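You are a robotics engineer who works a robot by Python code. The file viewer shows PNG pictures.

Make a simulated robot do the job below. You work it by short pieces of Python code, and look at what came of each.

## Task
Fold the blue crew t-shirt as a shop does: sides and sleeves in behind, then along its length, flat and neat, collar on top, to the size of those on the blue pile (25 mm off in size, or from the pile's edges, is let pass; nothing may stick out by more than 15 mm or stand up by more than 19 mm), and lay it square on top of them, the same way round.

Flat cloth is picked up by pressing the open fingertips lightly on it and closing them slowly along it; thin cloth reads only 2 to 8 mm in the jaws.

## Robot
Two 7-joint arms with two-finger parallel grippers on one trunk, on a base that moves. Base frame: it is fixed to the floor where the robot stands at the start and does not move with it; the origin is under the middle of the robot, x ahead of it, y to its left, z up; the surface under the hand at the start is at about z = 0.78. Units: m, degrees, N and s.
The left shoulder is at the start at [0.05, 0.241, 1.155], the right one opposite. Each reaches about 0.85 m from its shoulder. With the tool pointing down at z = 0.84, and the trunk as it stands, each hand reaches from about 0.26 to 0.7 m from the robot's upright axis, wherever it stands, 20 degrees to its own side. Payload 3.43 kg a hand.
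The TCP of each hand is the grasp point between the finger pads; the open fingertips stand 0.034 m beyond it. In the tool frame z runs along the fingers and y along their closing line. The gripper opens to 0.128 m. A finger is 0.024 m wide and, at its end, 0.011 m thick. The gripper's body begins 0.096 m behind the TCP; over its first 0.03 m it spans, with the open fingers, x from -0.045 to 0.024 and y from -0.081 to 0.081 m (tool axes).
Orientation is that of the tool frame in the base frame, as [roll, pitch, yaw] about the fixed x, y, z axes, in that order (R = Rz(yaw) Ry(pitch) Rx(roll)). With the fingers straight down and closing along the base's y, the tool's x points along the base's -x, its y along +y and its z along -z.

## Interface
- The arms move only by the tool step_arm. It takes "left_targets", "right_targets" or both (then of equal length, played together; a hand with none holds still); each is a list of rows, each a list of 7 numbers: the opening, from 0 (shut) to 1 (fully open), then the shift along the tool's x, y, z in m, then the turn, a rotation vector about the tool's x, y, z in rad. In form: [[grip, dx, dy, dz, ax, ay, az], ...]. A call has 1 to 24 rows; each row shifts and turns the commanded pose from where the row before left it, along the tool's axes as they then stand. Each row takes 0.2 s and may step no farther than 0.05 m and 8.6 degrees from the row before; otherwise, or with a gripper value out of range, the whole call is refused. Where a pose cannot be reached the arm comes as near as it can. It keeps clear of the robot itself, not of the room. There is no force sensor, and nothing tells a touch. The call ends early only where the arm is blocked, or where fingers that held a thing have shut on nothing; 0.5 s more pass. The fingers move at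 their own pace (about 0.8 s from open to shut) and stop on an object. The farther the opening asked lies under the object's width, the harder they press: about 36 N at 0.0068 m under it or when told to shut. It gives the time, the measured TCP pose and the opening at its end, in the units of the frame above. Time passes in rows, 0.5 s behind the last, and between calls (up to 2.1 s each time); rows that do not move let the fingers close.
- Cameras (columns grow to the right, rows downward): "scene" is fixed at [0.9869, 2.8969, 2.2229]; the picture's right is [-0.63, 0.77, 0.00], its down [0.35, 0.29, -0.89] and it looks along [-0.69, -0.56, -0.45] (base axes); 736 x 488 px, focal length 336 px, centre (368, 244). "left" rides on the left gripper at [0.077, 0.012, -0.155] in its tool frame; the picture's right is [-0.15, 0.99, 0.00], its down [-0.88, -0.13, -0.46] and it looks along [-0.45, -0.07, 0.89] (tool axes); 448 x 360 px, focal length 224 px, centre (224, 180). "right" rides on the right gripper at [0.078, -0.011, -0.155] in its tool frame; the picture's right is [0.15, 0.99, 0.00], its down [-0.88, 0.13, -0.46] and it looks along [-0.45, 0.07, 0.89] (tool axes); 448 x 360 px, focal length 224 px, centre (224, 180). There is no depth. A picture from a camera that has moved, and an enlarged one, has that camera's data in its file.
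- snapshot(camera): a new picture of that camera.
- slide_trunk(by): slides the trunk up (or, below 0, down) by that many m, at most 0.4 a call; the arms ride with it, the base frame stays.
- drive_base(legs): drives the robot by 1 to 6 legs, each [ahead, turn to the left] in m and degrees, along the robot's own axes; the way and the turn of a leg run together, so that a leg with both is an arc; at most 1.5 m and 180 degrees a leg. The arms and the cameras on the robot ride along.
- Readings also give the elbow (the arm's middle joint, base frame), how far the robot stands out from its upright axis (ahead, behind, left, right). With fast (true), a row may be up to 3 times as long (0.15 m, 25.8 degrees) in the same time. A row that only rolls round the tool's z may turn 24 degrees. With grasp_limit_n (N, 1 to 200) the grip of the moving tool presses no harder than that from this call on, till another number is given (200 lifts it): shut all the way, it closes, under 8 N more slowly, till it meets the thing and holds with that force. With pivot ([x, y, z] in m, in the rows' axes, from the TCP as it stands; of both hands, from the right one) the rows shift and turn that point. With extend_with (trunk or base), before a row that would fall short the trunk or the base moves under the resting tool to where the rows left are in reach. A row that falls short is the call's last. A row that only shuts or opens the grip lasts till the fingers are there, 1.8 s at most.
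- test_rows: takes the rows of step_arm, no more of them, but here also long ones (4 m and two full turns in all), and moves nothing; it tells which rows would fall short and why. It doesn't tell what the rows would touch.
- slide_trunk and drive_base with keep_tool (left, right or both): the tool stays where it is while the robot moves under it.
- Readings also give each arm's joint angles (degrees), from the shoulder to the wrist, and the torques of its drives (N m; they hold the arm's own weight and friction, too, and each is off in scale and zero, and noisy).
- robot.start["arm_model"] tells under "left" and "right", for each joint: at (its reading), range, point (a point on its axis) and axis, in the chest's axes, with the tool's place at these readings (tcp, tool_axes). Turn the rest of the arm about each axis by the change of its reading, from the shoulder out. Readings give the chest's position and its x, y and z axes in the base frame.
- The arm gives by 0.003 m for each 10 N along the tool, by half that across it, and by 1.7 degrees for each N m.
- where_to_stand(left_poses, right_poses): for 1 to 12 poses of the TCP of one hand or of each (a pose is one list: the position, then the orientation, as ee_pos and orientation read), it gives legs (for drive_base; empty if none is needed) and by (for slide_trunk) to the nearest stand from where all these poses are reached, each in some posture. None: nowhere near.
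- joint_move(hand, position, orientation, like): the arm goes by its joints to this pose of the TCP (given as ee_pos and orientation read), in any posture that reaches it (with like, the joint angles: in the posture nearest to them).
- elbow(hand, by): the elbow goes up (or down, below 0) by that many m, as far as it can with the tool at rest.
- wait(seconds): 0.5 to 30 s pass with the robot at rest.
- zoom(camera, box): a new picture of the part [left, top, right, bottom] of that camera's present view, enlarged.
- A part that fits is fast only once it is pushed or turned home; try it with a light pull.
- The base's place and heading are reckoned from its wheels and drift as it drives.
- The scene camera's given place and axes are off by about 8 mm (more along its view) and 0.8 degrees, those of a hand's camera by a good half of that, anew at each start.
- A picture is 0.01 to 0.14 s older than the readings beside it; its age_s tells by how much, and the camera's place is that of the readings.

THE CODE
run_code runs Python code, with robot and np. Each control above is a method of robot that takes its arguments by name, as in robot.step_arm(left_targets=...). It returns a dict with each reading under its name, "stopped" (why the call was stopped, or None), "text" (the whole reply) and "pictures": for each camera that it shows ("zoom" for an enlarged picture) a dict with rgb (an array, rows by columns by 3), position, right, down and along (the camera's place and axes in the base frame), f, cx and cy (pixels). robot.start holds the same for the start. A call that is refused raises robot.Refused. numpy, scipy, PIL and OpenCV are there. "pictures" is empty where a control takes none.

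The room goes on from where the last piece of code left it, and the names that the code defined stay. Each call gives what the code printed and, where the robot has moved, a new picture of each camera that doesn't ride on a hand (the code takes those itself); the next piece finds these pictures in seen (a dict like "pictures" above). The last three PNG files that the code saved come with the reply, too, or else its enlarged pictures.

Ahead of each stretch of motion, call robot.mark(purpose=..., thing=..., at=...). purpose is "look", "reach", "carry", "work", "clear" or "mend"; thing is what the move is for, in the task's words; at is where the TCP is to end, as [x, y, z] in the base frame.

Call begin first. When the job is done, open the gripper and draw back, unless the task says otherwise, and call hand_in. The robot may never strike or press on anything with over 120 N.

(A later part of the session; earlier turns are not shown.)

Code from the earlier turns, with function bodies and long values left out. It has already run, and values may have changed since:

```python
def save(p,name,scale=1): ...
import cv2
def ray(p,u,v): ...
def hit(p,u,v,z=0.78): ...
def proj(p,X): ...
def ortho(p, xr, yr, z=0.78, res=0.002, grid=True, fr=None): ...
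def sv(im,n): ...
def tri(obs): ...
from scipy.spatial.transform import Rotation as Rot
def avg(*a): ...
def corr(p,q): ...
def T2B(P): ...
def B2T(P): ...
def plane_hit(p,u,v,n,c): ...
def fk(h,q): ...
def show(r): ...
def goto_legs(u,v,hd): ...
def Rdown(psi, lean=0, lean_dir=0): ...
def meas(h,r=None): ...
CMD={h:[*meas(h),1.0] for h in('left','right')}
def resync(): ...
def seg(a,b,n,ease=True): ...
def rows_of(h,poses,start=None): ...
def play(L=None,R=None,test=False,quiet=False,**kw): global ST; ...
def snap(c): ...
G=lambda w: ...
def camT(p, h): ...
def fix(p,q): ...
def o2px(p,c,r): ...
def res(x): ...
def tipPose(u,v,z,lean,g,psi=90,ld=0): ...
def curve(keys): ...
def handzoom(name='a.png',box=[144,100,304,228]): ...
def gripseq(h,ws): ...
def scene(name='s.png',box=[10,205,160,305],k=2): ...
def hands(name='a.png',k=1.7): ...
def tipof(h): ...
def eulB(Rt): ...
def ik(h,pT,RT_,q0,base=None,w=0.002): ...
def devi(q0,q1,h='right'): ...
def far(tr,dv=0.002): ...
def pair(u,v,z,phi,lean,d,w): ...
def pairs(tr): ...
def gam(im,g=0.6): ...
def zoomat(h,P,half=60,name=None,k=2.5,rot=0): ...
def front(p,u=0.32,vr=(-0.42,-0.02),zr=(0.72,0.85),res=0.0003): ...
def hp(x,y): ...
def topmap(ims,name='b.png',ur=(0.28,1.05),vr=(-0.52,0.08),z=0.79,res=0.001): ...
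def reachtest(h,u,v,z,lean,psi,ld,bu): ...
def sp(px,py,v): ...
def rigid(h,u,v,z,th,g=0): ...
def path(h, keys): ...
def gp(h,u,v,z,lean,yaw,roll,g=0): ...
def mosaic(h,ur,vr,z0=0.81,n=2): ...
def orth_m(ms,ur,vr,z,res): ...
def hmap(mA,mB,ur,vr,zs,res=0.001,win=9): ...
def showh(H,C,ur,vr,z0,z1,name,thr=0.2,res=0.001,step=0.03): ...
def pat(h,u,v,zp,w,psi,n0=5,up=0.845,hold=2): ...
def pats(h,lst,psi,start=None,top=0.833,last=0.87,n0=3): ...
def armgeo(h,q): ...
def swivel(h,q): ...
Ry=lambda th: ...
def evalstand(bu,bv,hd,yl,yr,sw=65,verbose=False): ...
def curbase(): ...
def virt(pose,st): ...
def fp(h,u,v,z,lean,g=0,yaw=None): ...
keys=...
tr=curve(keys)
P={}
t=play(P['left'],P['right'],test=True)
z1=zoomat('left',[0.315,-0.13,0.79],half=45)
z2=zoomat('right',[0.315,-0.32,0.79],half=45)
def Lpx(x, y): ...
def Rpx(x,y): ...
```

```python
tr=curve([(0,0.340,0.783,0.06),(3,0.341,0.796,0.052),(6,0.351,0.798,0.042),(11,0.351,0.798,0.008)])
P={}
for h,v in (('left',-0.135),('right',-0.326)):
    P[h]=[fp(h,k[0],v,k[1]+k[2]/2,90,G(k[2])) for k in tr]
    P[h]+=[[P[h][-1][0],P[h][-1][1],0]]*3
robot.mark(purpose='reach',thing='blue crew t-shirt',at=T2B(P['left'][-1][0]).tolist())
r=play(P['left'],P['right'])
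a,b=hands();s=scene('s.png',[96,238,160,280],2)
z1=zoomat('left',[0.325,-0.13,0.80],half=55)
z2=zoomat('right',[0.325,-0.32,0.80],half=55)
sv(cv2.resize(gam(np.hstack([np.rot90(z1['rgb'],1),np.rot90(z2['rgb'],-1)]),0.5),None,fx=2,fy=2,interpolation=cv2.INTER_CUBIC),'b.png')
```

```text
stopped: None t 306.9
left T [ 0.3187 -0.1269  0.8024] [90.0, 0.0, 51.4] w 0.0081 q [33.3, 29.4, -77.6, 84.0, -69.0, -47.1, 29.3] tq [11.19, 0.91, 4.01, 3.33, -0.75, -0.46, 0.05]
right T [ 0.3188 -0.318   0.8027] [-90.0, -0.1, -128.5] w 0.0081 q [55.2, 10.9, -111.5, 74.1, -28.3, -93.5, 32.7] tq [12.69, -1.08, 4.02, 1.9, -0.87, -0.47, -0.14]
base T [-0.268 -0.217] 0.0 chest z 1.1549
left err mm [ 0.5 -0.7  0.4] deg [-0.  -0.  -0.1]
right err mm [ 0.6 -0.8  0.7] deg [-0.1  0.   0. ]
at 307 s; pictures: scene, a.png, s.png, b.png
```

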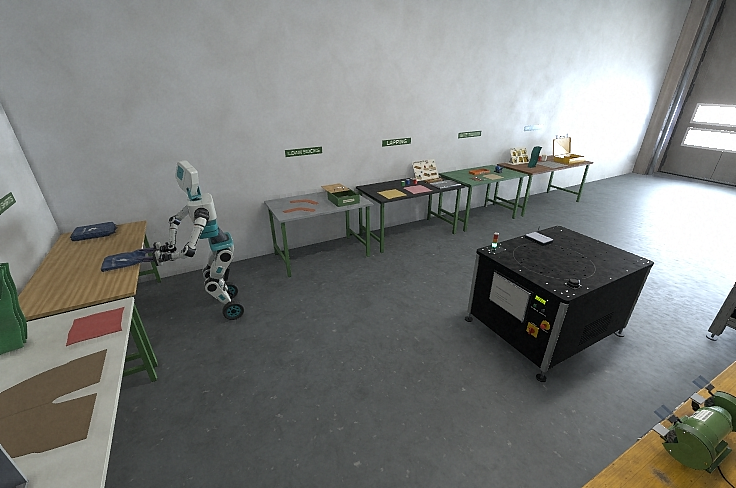

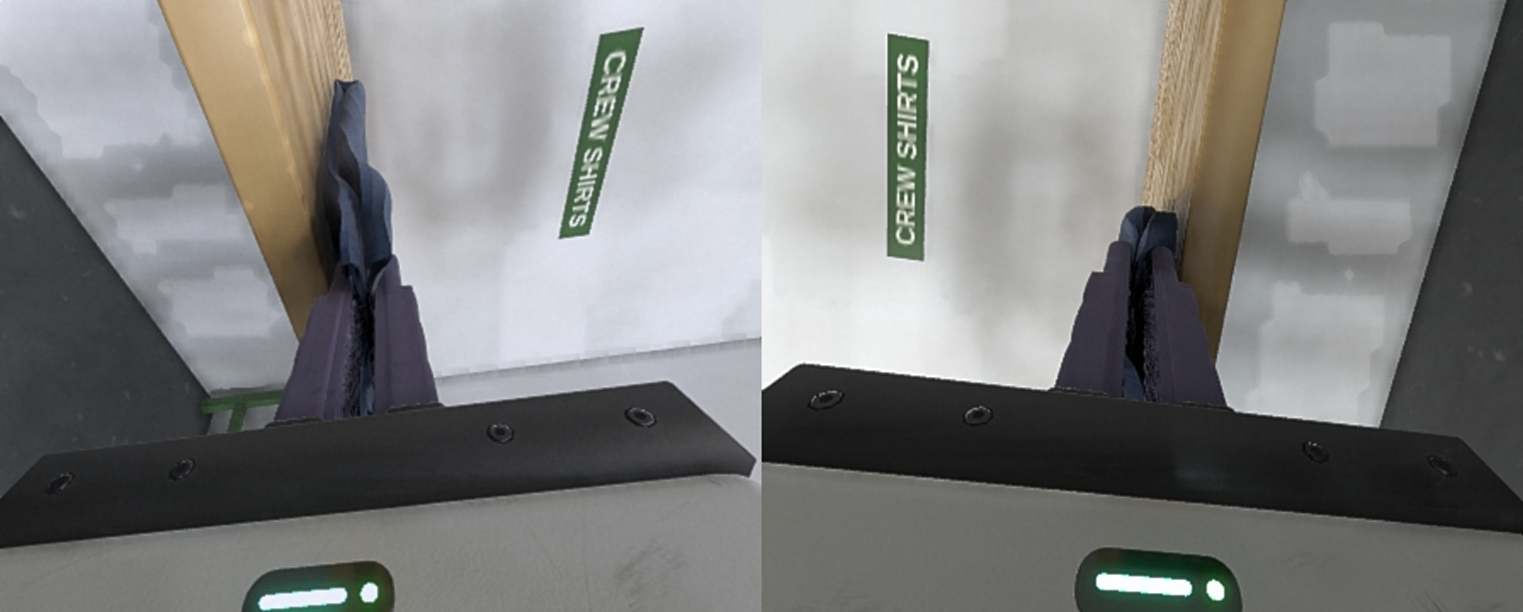

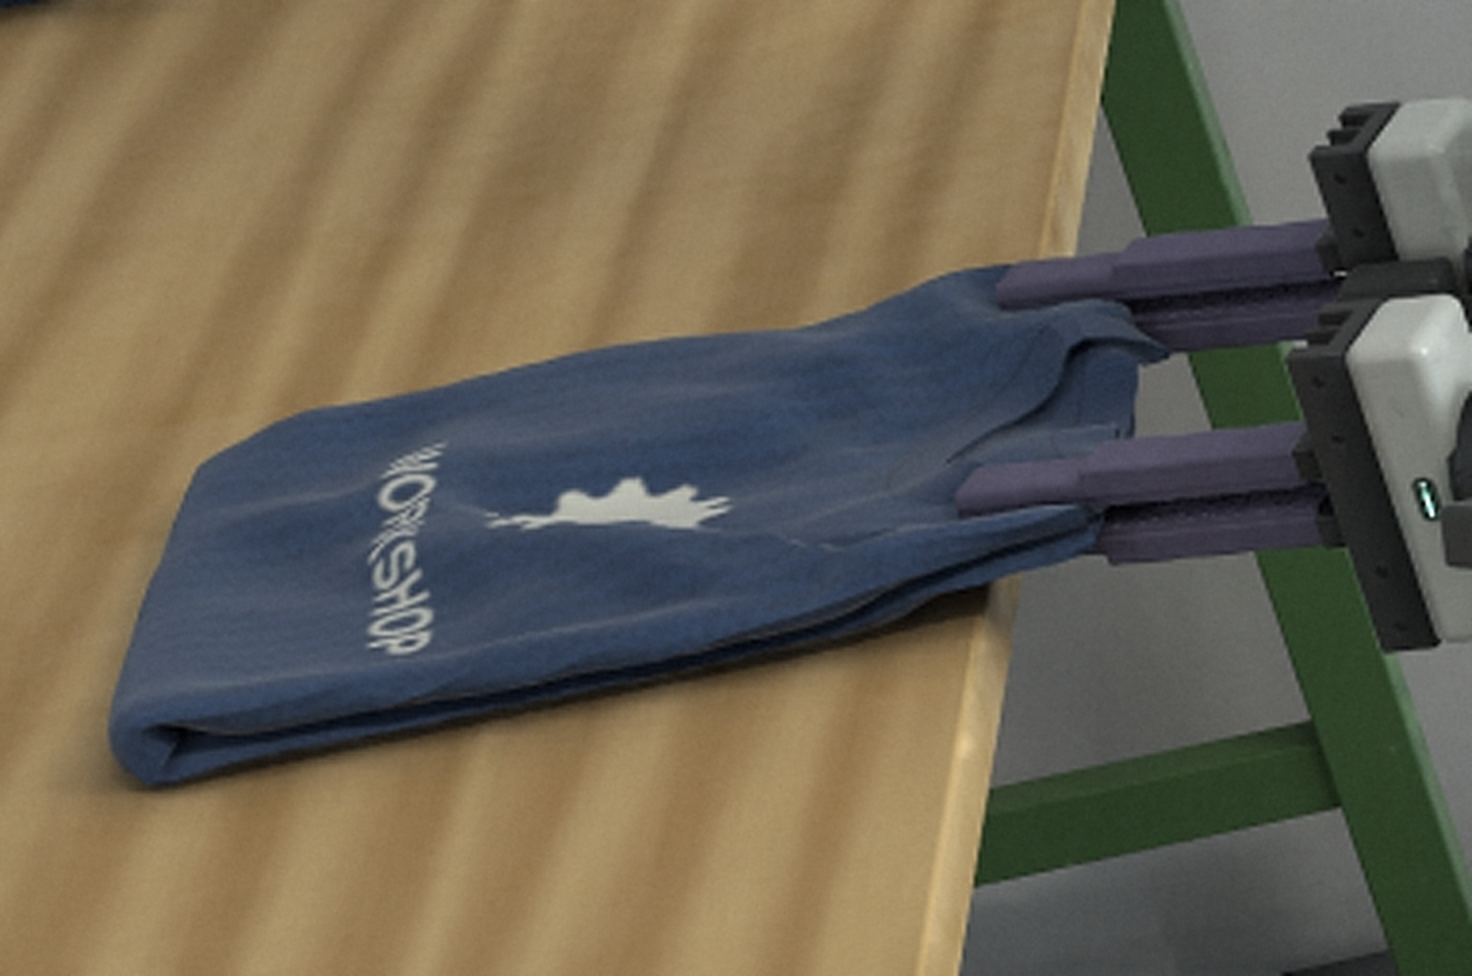

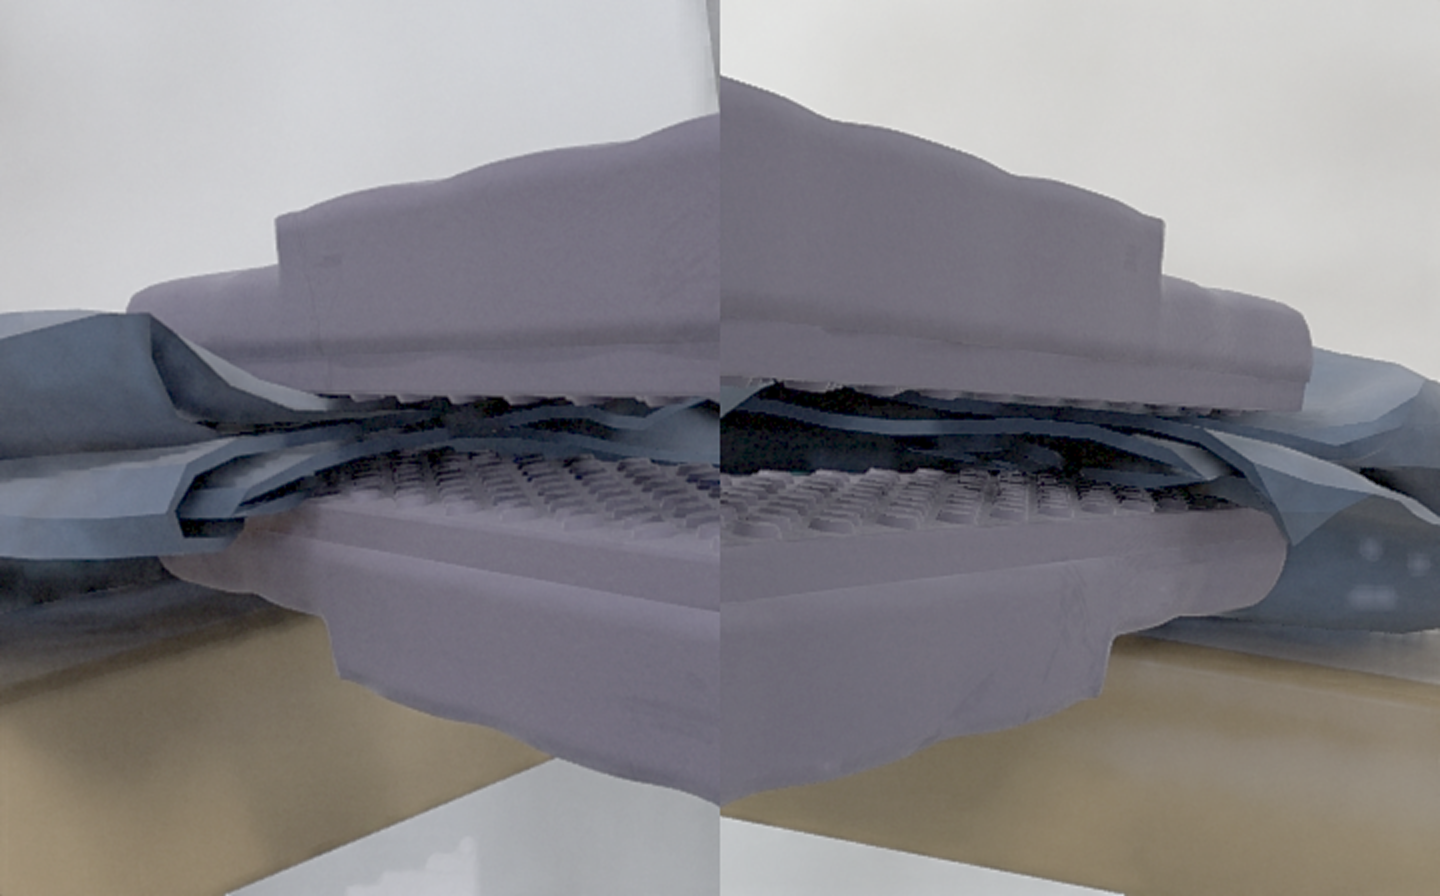

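```python
P={}
for h,v in (('left',-0.135),('right',-0.326)):
    P[h]=path(h,[(0,CMD[h]),(4,fp(h,0.365,v,0.865,84)),(9,fp(h,0.41,v,0.96,72)),(14,fp(h,0.44,v,1.055,62)),(18,fp(h,0.41,v,1.12,60)),(24,fp(h,0.31,v,1.155,60))])
t=play(P['left'],P['right'],test=True)
if 'every row' in t['text']:
    robot.mark(purpose='carry',thing='blue crew t-shirt',at=T2B([0.64,-0.96,0.86]).tolist())
    r=play(P['left'],P['right'])
    a,b=hands();s=scene('s.png',[85,195,195,285],2)
    print(B2T(r['right_elbow']),B2T(r['left_elbow']),r['stands out'])
```

```text
every row is in reach
stopped: None t 312.3
left T [ 0.283  -0.1266  1.1712] [119.3, 7.3, 53.4] w 0.0079 q [92.7, 39.2, -66.5, 118.4, 50.9, -80.2, -22.3] tq [13.9, 0.41, 6.21, -1.8, -0.89, 0.55, 0.07]
right T [ 0.2829 -0.3177  1.1713] [-119.1, -7.4, -126.9] w 0.0081 q [103.5, 21.2, -79.6, 108.4, 44.1, -110.1, -9.1] tq [13.34, -0.05, 5.93, -2.11, -0.89, 0.08, -0.17]
base T [-0.268 -0.217] 0.0 chest z 1.154
left err mm [ 1.4 -0.4 -0.2] deg [ 0.2  0.1 -0. ]
right err mm [ 1.3 -0.5 -0.1] deg [ 0.  -0.1 -0.3]
[ 0.06622193 -0.55032414  1.2269    ] [0.02847076 0.20763289 1.174     ] [0.59, 0.28, 0.49, 0.39]
at 313 s; pictures: scene, a.png, s.png
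```

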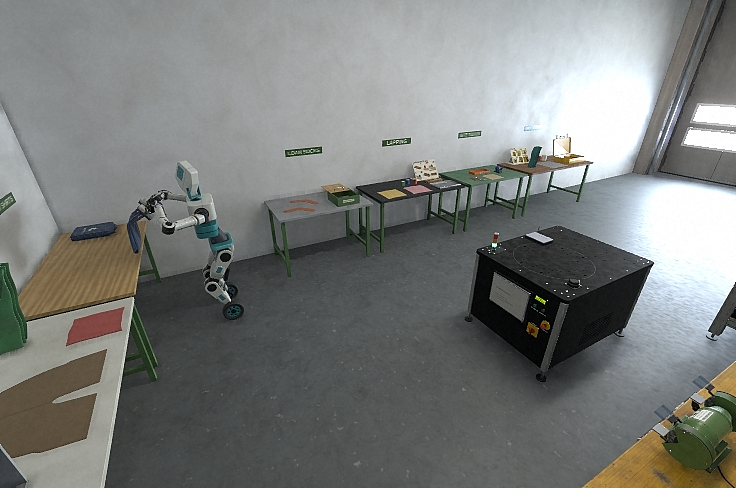

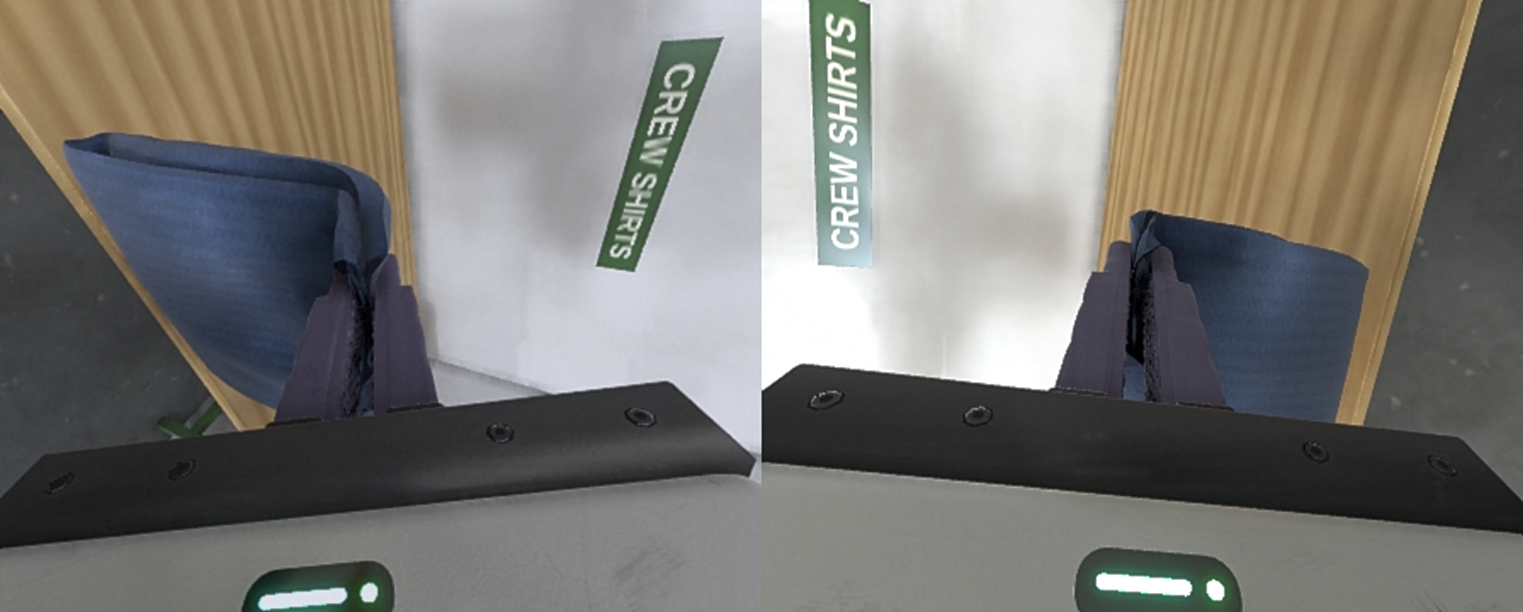

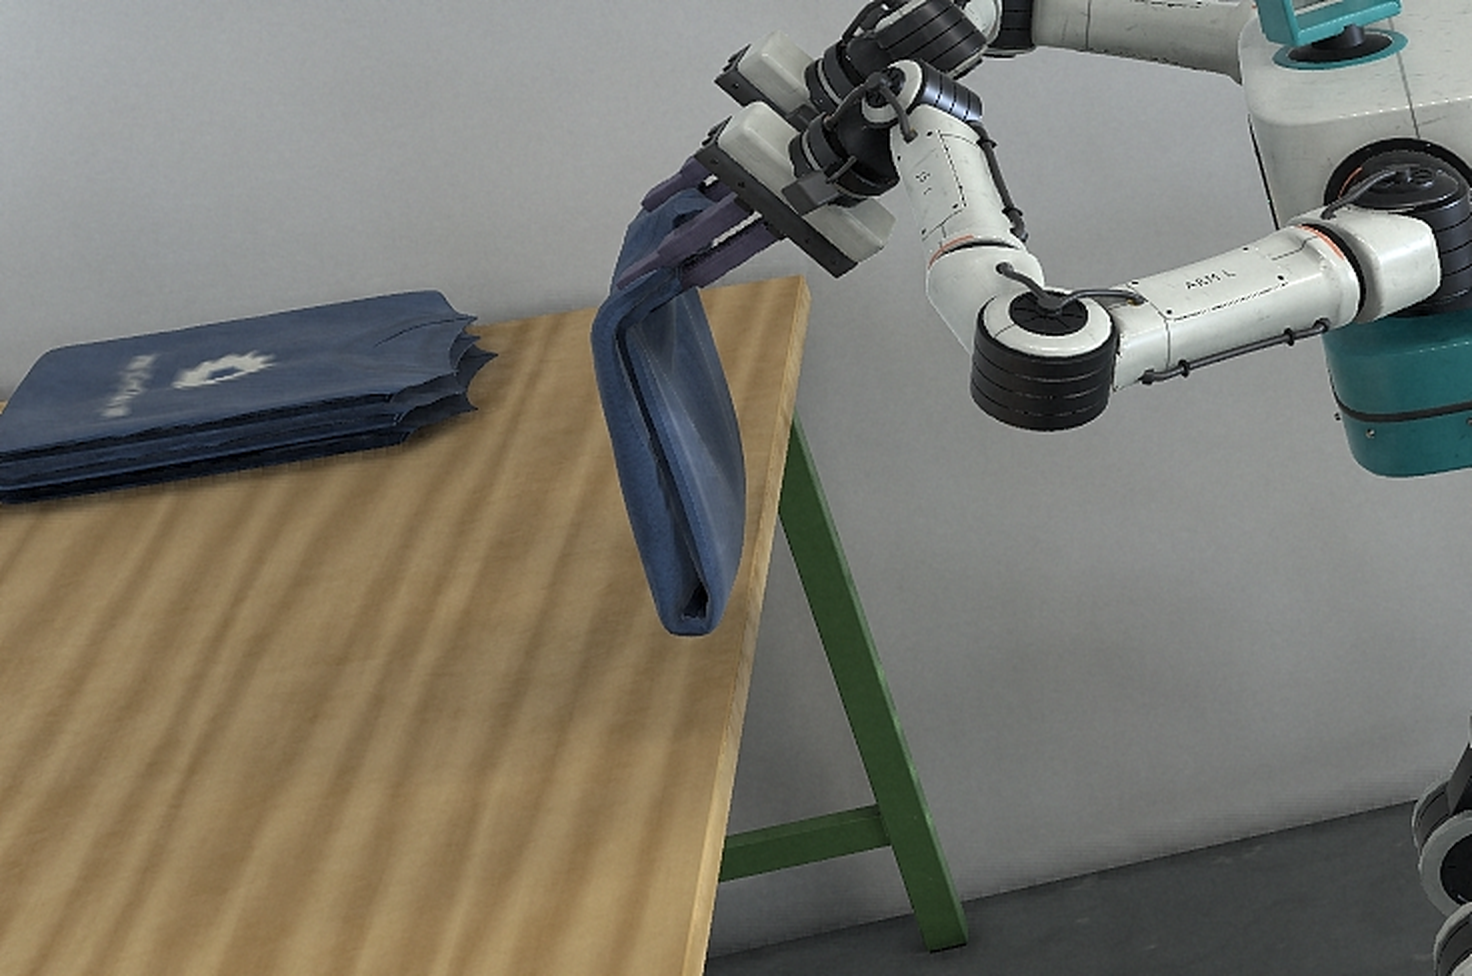

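```python
print('bottom',sp(690,636,-0.09))
bu,bv,bh=curbase();a1=-58;hd=-18;tg=np.array([0.14-bu,-0.72-bv])
dirv=lambda a:np.array([np.cos(np.radians(a)),np.sin(np.radians(a))])
d,c=np.linalg.solve(np.stack([dirv(a1),dirv((a1+hd)/2)],1),tg);th=np.radians(hd-a1)
legs=[[0,float(a1-bh)],[float(d),0],[float(c*(th/2)/np.sin(th/2)),float(hd-a1)]];print(legs)
robot.mark(purpose='carry',thing='blue crew t-shirt',at=T2B([0.65,-0.96,0.86]).tolist())
r=robot.drive_base(legs=legs);ST=r;resync();show(r)
print(tipof('left'),tipof('right'),B2T(r['right_elbow']))
a,b=hands();topmap([a,b],ur=(0.5,1.12),vr=(-1.32,-0.8),res=0.0008,z=0.84);s=scene('s.png',[55,170,175,260],2)
```

```text
bottom [ 0.3356 -0.09    0.8935]
[[0, -58.03110070727841], [0.42545699671336257, 0], [0.23603442328212906, 40.0]]
stopped: None t 320.3
left T [ 0.6988 -0.7892  1.1708] [119.1, 7.3, 36.3] w 0.0077 q [92.6, 39.1, -66.5, 118.6, 50.6, -80.4, -22.1] tq [13.03, 0.57, 6.11, -2.19, -0.98, 0.75, 0.07]
right T [ 0.6427 -0.9718  1.1714] [-119.1, -7.3, -143.5] w 0.0079 q [103.3, 21.6, -79.4, 108.8, 44.1, -109.6, -9.6] tq [13.62, 0.18, 5.57, -1.81, -0.95, 0.09, -0.17]
base T [ 0.144 -0.711] -17.0 chest z 1.154
[ 0.7234374  -0.80597891  1.15439863] [ 0.66742284 -0.98846152  1.15499863] [ 0.36595512 -1.13093848  1.226     ]
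at 321 s; pictures: scene, a.png, b.png, s.png
```

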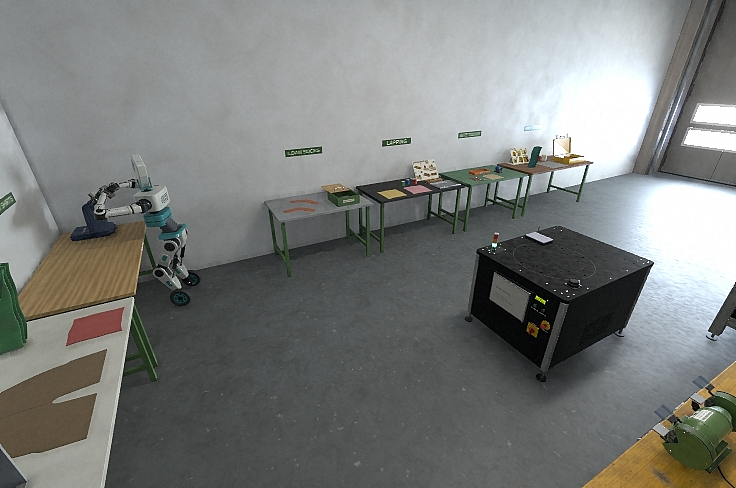

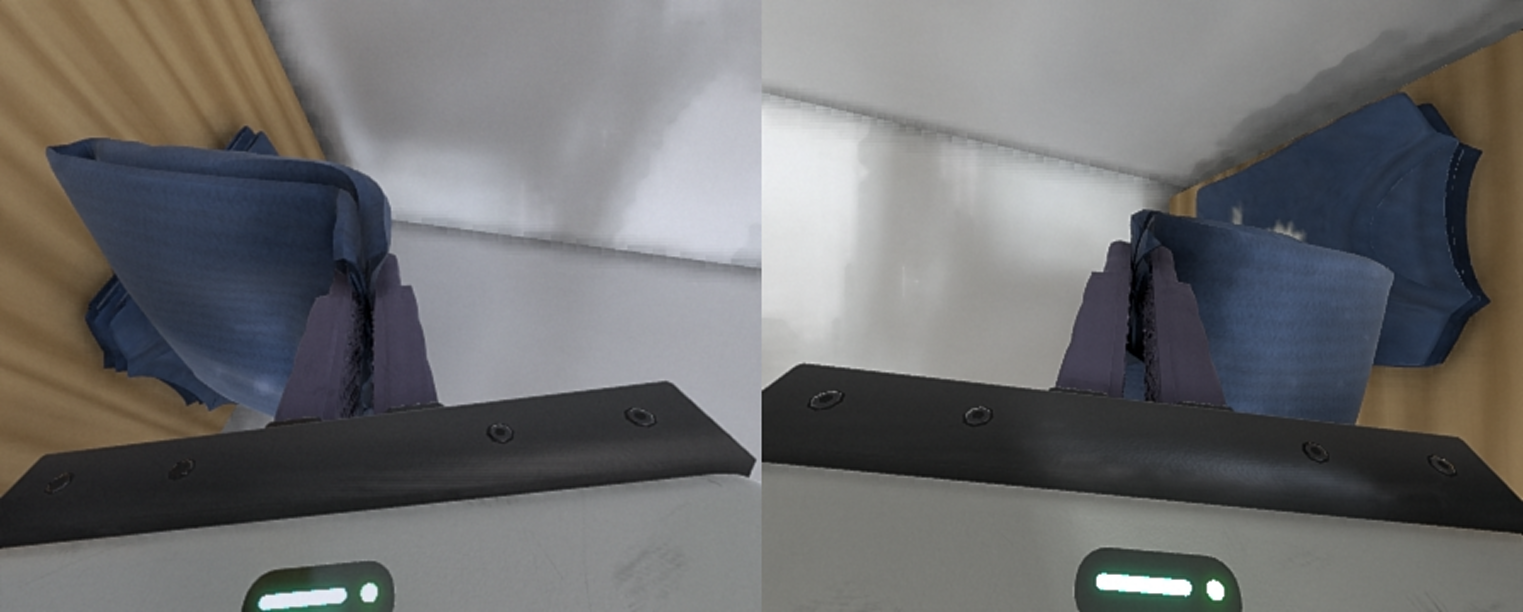

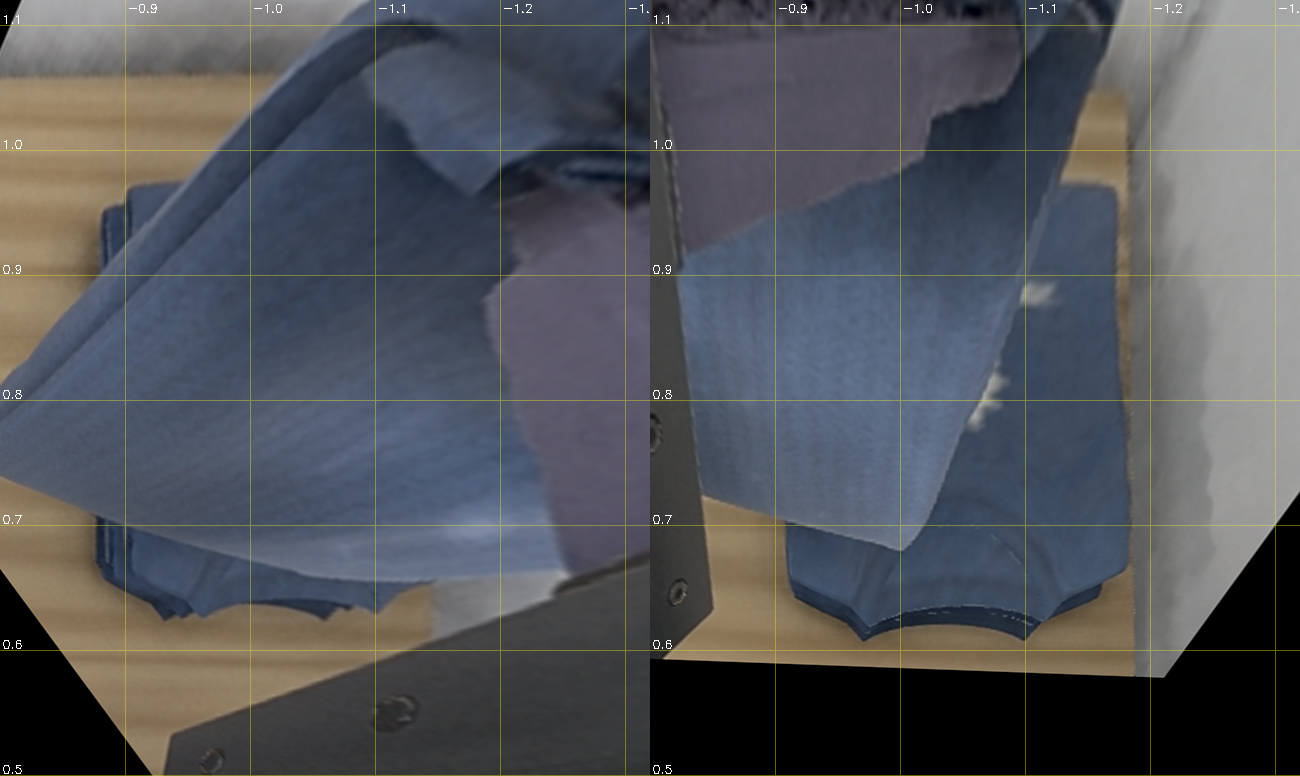

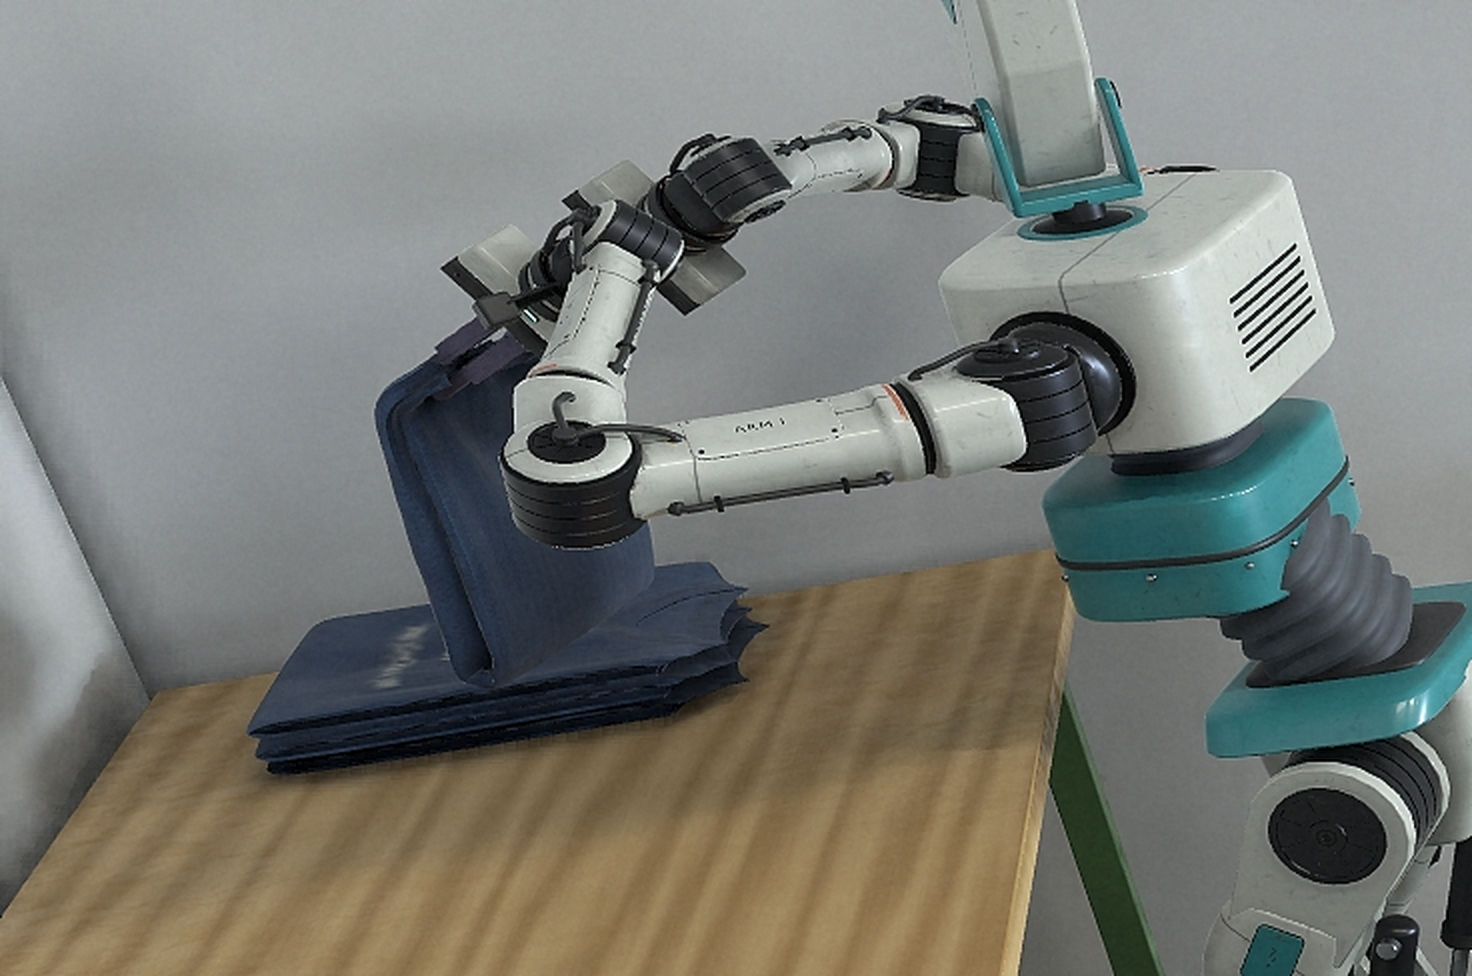

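```python
zl1=zoomat('left',[0.965,-0.905,0.83],half=30);zl2=zoomat('left',[0.64,-0.97,0.825],half=55)
zr1=zoomat('right',[0.965,-1.17,0.84],half=30);zr2=zoomat('right',[0.66,-1.05,0.825],half=105)
sv(gam(np.vstack([np.hstack([zl1['rgb'],zl2['rgb']]),np.hstack([zr1['rgb'],zr2['rgb']])]),0.55),'a.png')
A=cv2.resize(gam(np.vstack([np.hstack([zl1['rgb'],zl2['rgb']]),np.hstack([zr1['rgb'],zr2['rgb']])]),0.55),None,fx=1.5,fy=1.5,interpolation=cv2.INTER_CUBIC);sv(A,'a.png')
s=scene('s.png',[66,213,126,250],2)
print(B2T(a['position']),B2T(b['position']))
```

```text
[ 0.63187314 -0.65068159  1.2485932 ] [ 0.49961762 -0.96169509  1.26139958]
at 323 s; pictures: a.png, s.png
```

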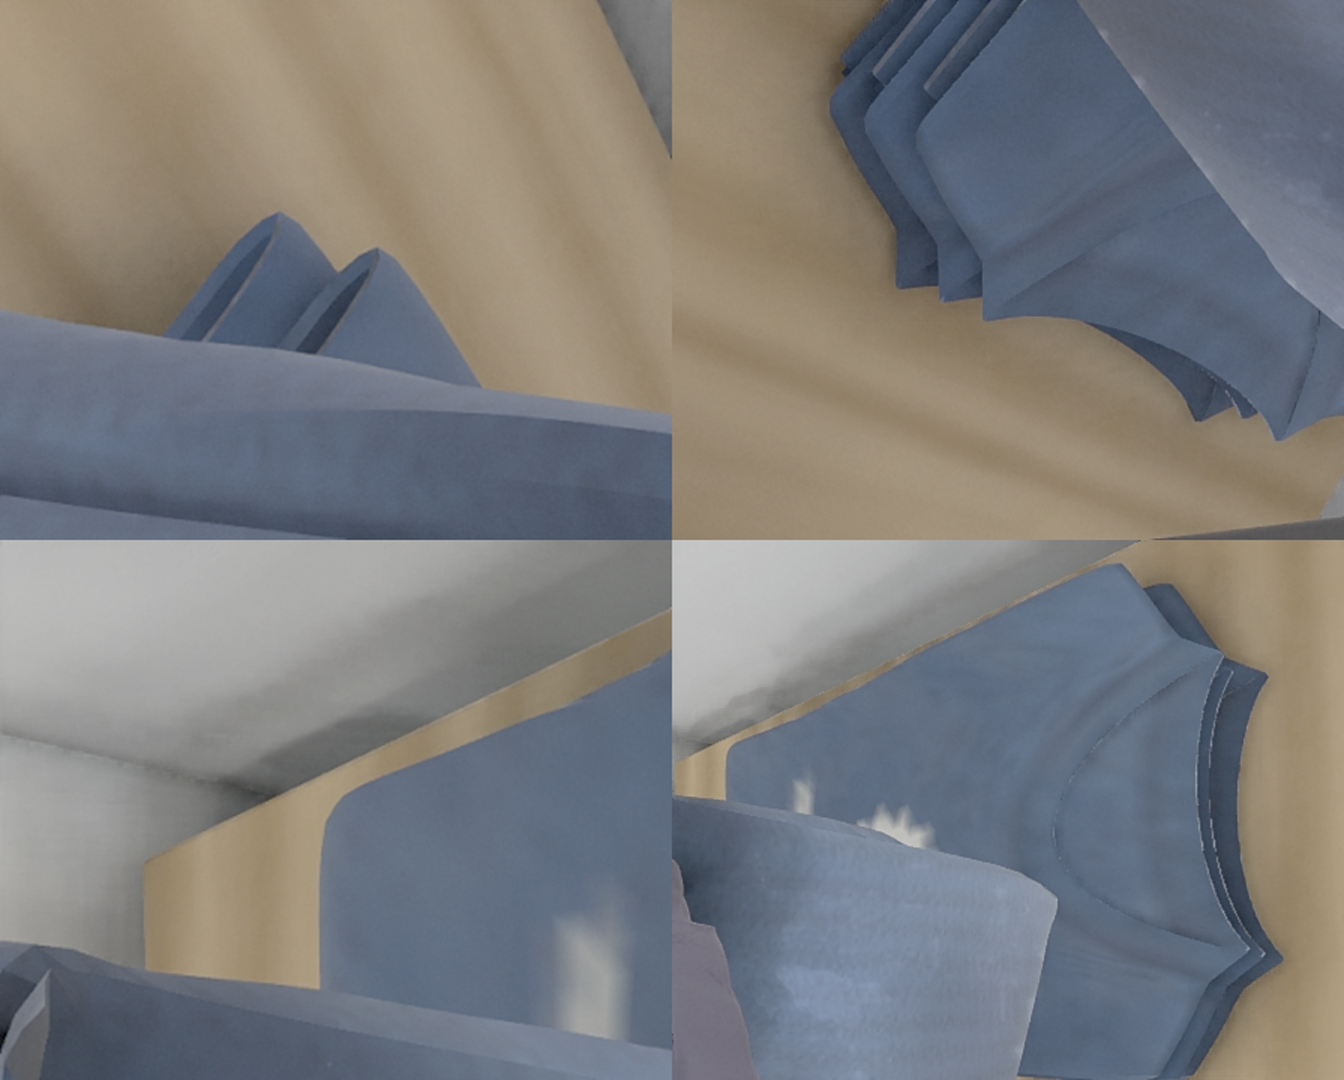

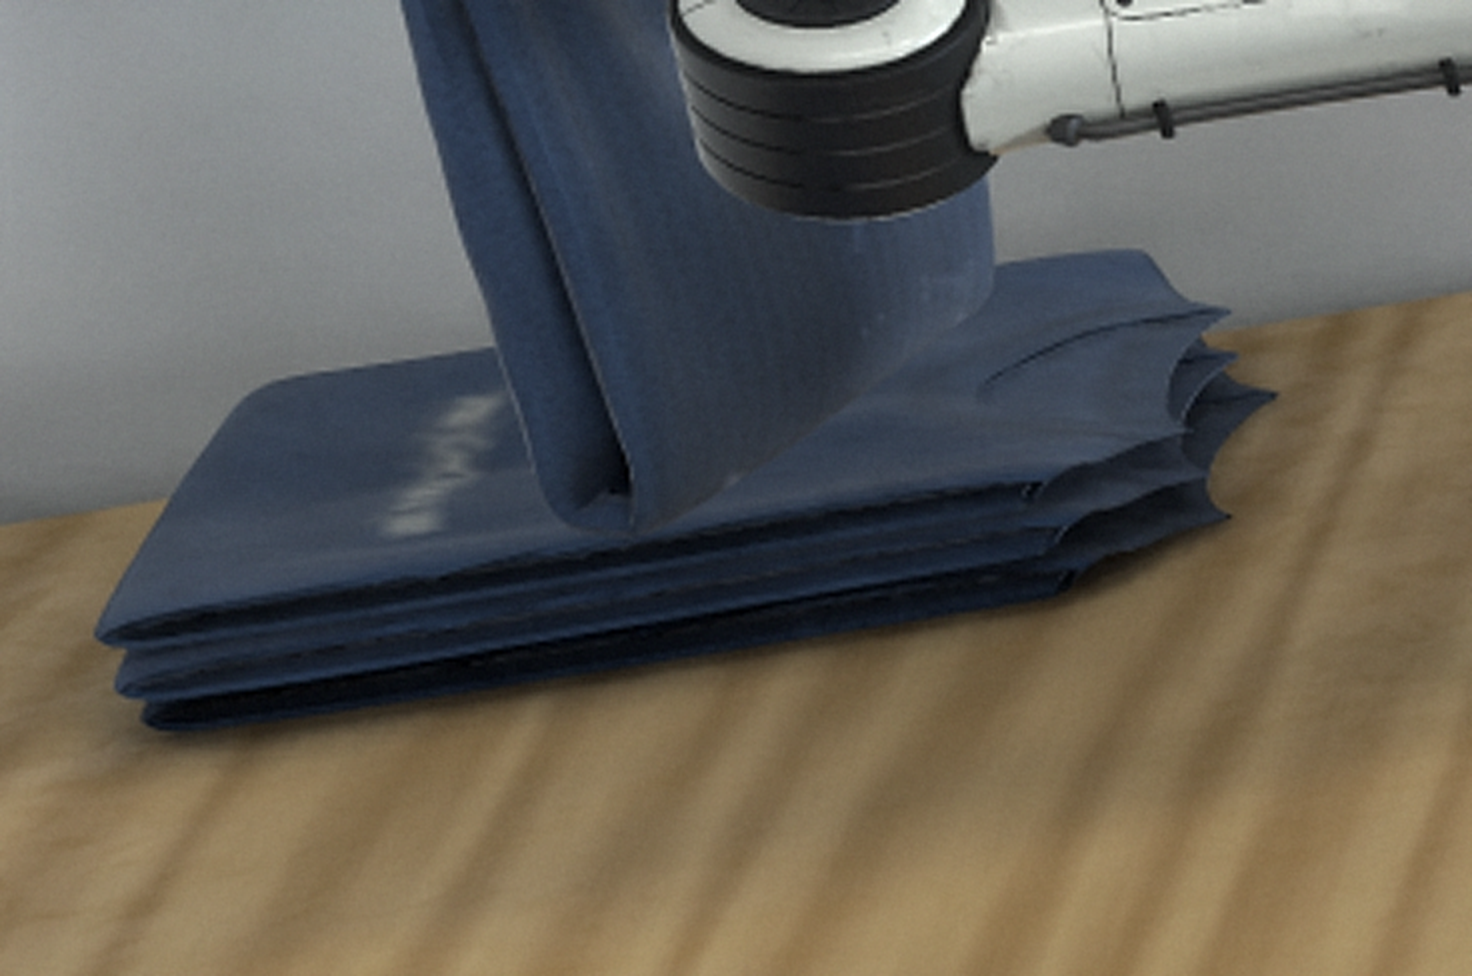

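```python
def px(x,y): 
    x/=1.5;y/=1.5;return x%448,y%360
def T2(pa,pb,za_=zl2,zb_=zr2):
    X,e=tri([(za_,*px(*pa)),(zb_,*px(*pb))]);return np.round(B2T(X),4),e
print('top L tip',T2((986,321),(1250,950)));print('top R tip',T2((1279,441),(1222,655)))
print('mid L tip',T2((942,302),(1264,956)));print('bot L tip',T2((899,289),(1283,958)));print('bot R tip',T2((1198,421),(1268,677)))
for z in (0.825,0.83,0.835):
    print(z,'top far L',np.round(B2T(hit(zl1,*px(378,249),z=z)),3),'mid far L',np.round(B2T(hit(zl1,*px(279,212),z=z-0.02)),3),'top L shoulder',np.round(B2T(hit(zl2,*px(918,135),z=z)),3),'far R',np.round(B2T(hit(zr1,*px(333,805),z=z)),3),'R shoulder',np.round(B2T(hit(zr2,*px(1120,564),z=z)),3),'R edge mid',np.round(B2T(hit(zr2,*px(900,664),z=z)),3))
print('table corner',np.round(B2T(hit(zr1,*px(146,862),z=0.78)),3))
print('scene far L',sp(95,633,-0.92),sp(115,685,-0.915),sp(142,718,-0.92),'top surf',sp(500,557,-0.925),sp(1030,480,-0.925),'tips',sp(1185,433,-0.99),sp(1228,311,-1.135),'far sil',sp(280,380,-1.19),sp(1130,250,-1.195))
```

```text
top L tip (array([ 0.6244, -0.9758,  0.8209]), [array([-1.2,  0.6]), array([-0.9, -0.2])])
top R tip (array([ 0.6293, -1.1213,  0.822 ]), [array([-0.4,  0.2]), array([-0.3, -0. ])])
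mid L tip (array([ 0.6241, -0.973 ,  0.8017]), [array([-0.4,  0.1]), array([-0.2, -0. ])])
bot L tip (array([ 0.6221, -0.9721,  0.7812]), [array([-0.1, -0. ]), array([0., 0.])])
bot R tip (array([ 0.6227, -1.1169,  0.7822]), [array([-0.6,  0.3]), array([-0.5, -0. ])])
0.825 top far L [ 0.982 -0.911  0.825] mid far L [ 0.98  -0.902  0.805] top L shoulder [ 0.663 -0.916  0.825] far R [ 0.986 -1.18   0.825] R shoulder [ 0.67  -1.187  0.825] R edge mid [ 0.807 -1.187  0.825]
0.83 top far L [ 0.978 -0.908  0.83 ] mid far L [ 0.976 -0.899  0.81 ] top L shoulder [ 0.663 -0.913  0.83 ] far R [ 0.98  -1.178  0.83 ] R shoulder [ 0.668 -1.185  0.83 ] R edge mid [ 0.804 -1.184  0.83 ]
0.835 top far L [ 0.974 -0.905  0.835] mid far L [ 0.972 -0.896  0.815] top L shoulder [ 0.663 -0.91   0.835] far R [ 0.975 -1.175  0.835] R shoulder [ 0.666 -1.182  0.835] R edge mid [ 0.8   -1.181  0.835]
table corner [ 1.124 -1.211  0.78 ]
scene far L [ 0.9538 -0.92    0.8396] [ 0.9533 -0.915   0.8187] [ 0.9512 -0.92    0.8015] top surf [ 0.8237 -0.925   0.8416] [ 0.6478 -0.925   0.837 ] tips [ 0.6054 -0.99    0.8235] [ 0.6053 -1.135   0.8246] far sil [ 0.9413 -1.19    0.842 ] [ 0.6435 -1.195   0.8389]
at 323 s; pictures: none, as the robot has not moved
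```

```python
ROT=Rot.from_euler('z',1.0,degrees=True).as_matrix()
def lay(h,u,z,lean,g=0,dv=0):
    # packet frame turned 1 deg about the final place of the tips
    c=np.array([0.702,-1.055,0]);p=fp(h,u,-1.055+dv+(0.0955 if h=='left' else -0.0955),z,lean,g)
    return [c+ROT@(p[0]-c),ROT@p[1],g]
P={h:seg(CMD[h],lay(h,0.94,1.128,80),16) for h in CMD}
print([round(np.linalg.norm((l[0]+0.034*l[1][:,2])-(r_[0]+0.034*r_[1][:,2])),4) for l,r_ in zip(P['left'],P['right'])][::4])
t=play(P['left'],P['right'],test=True)
if 'every row' in t['text']:
    robot.mark(purpose='carry',thing='blue crew t-shirt',at=T2B(lay('left',0.702,0.855,79)[0]).tolist())
    r=play(P['left'],P['right'])
    print('elbow',B2T(r['right_elbow']),r['stands out'],swivel('right',r['right_joint angles'])[0])
    a,b=hands();s=scene('s.png',[45,175,150,250],2)
```

```text
[np.float64(0.1906), np.float64(0.1891), np.float64(0.1886), np.float64(0.1899)]
every row is in reach
stopped: None t 327.2
left T [ 0.9047 -0.9476  1.1337] [99.7, 2.6, 53.0] w 0.0077 q [88.3, -3.7, -81.1, 46.9, 8.3, -55.2, -11.0] tq [19.26, -0.16, 3.85, -0.02, -1.21, 0.43, 0.05]
right T [ 0.9082 -1.1384  1.1333] [-99.7, -2.7, -127.5] w 0.0079 q [90.6, 18.2, -86.6, 46.4, 24.8, -28.4, -28.0] tq [19.37, -0.25, 4.58, 0.46, -0.56, 0.66, -0.1]
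base T [ 0.145 -0.711] -17.0 chest z 1.1538
left err mm [-1.1 -0.5 -0. ] deg [-0.   0.   0.3]
right err mm [-0.9 -0.3 -0.4] deg [-0.1  0.1 -0.2]
elbow [ 0.38452869 -1.11848768  1.158     ] [0.89, 0.28, 0.3, 0.38] 86.9020579604917
at 328 s; pictures: scene, a.png, s.png
```

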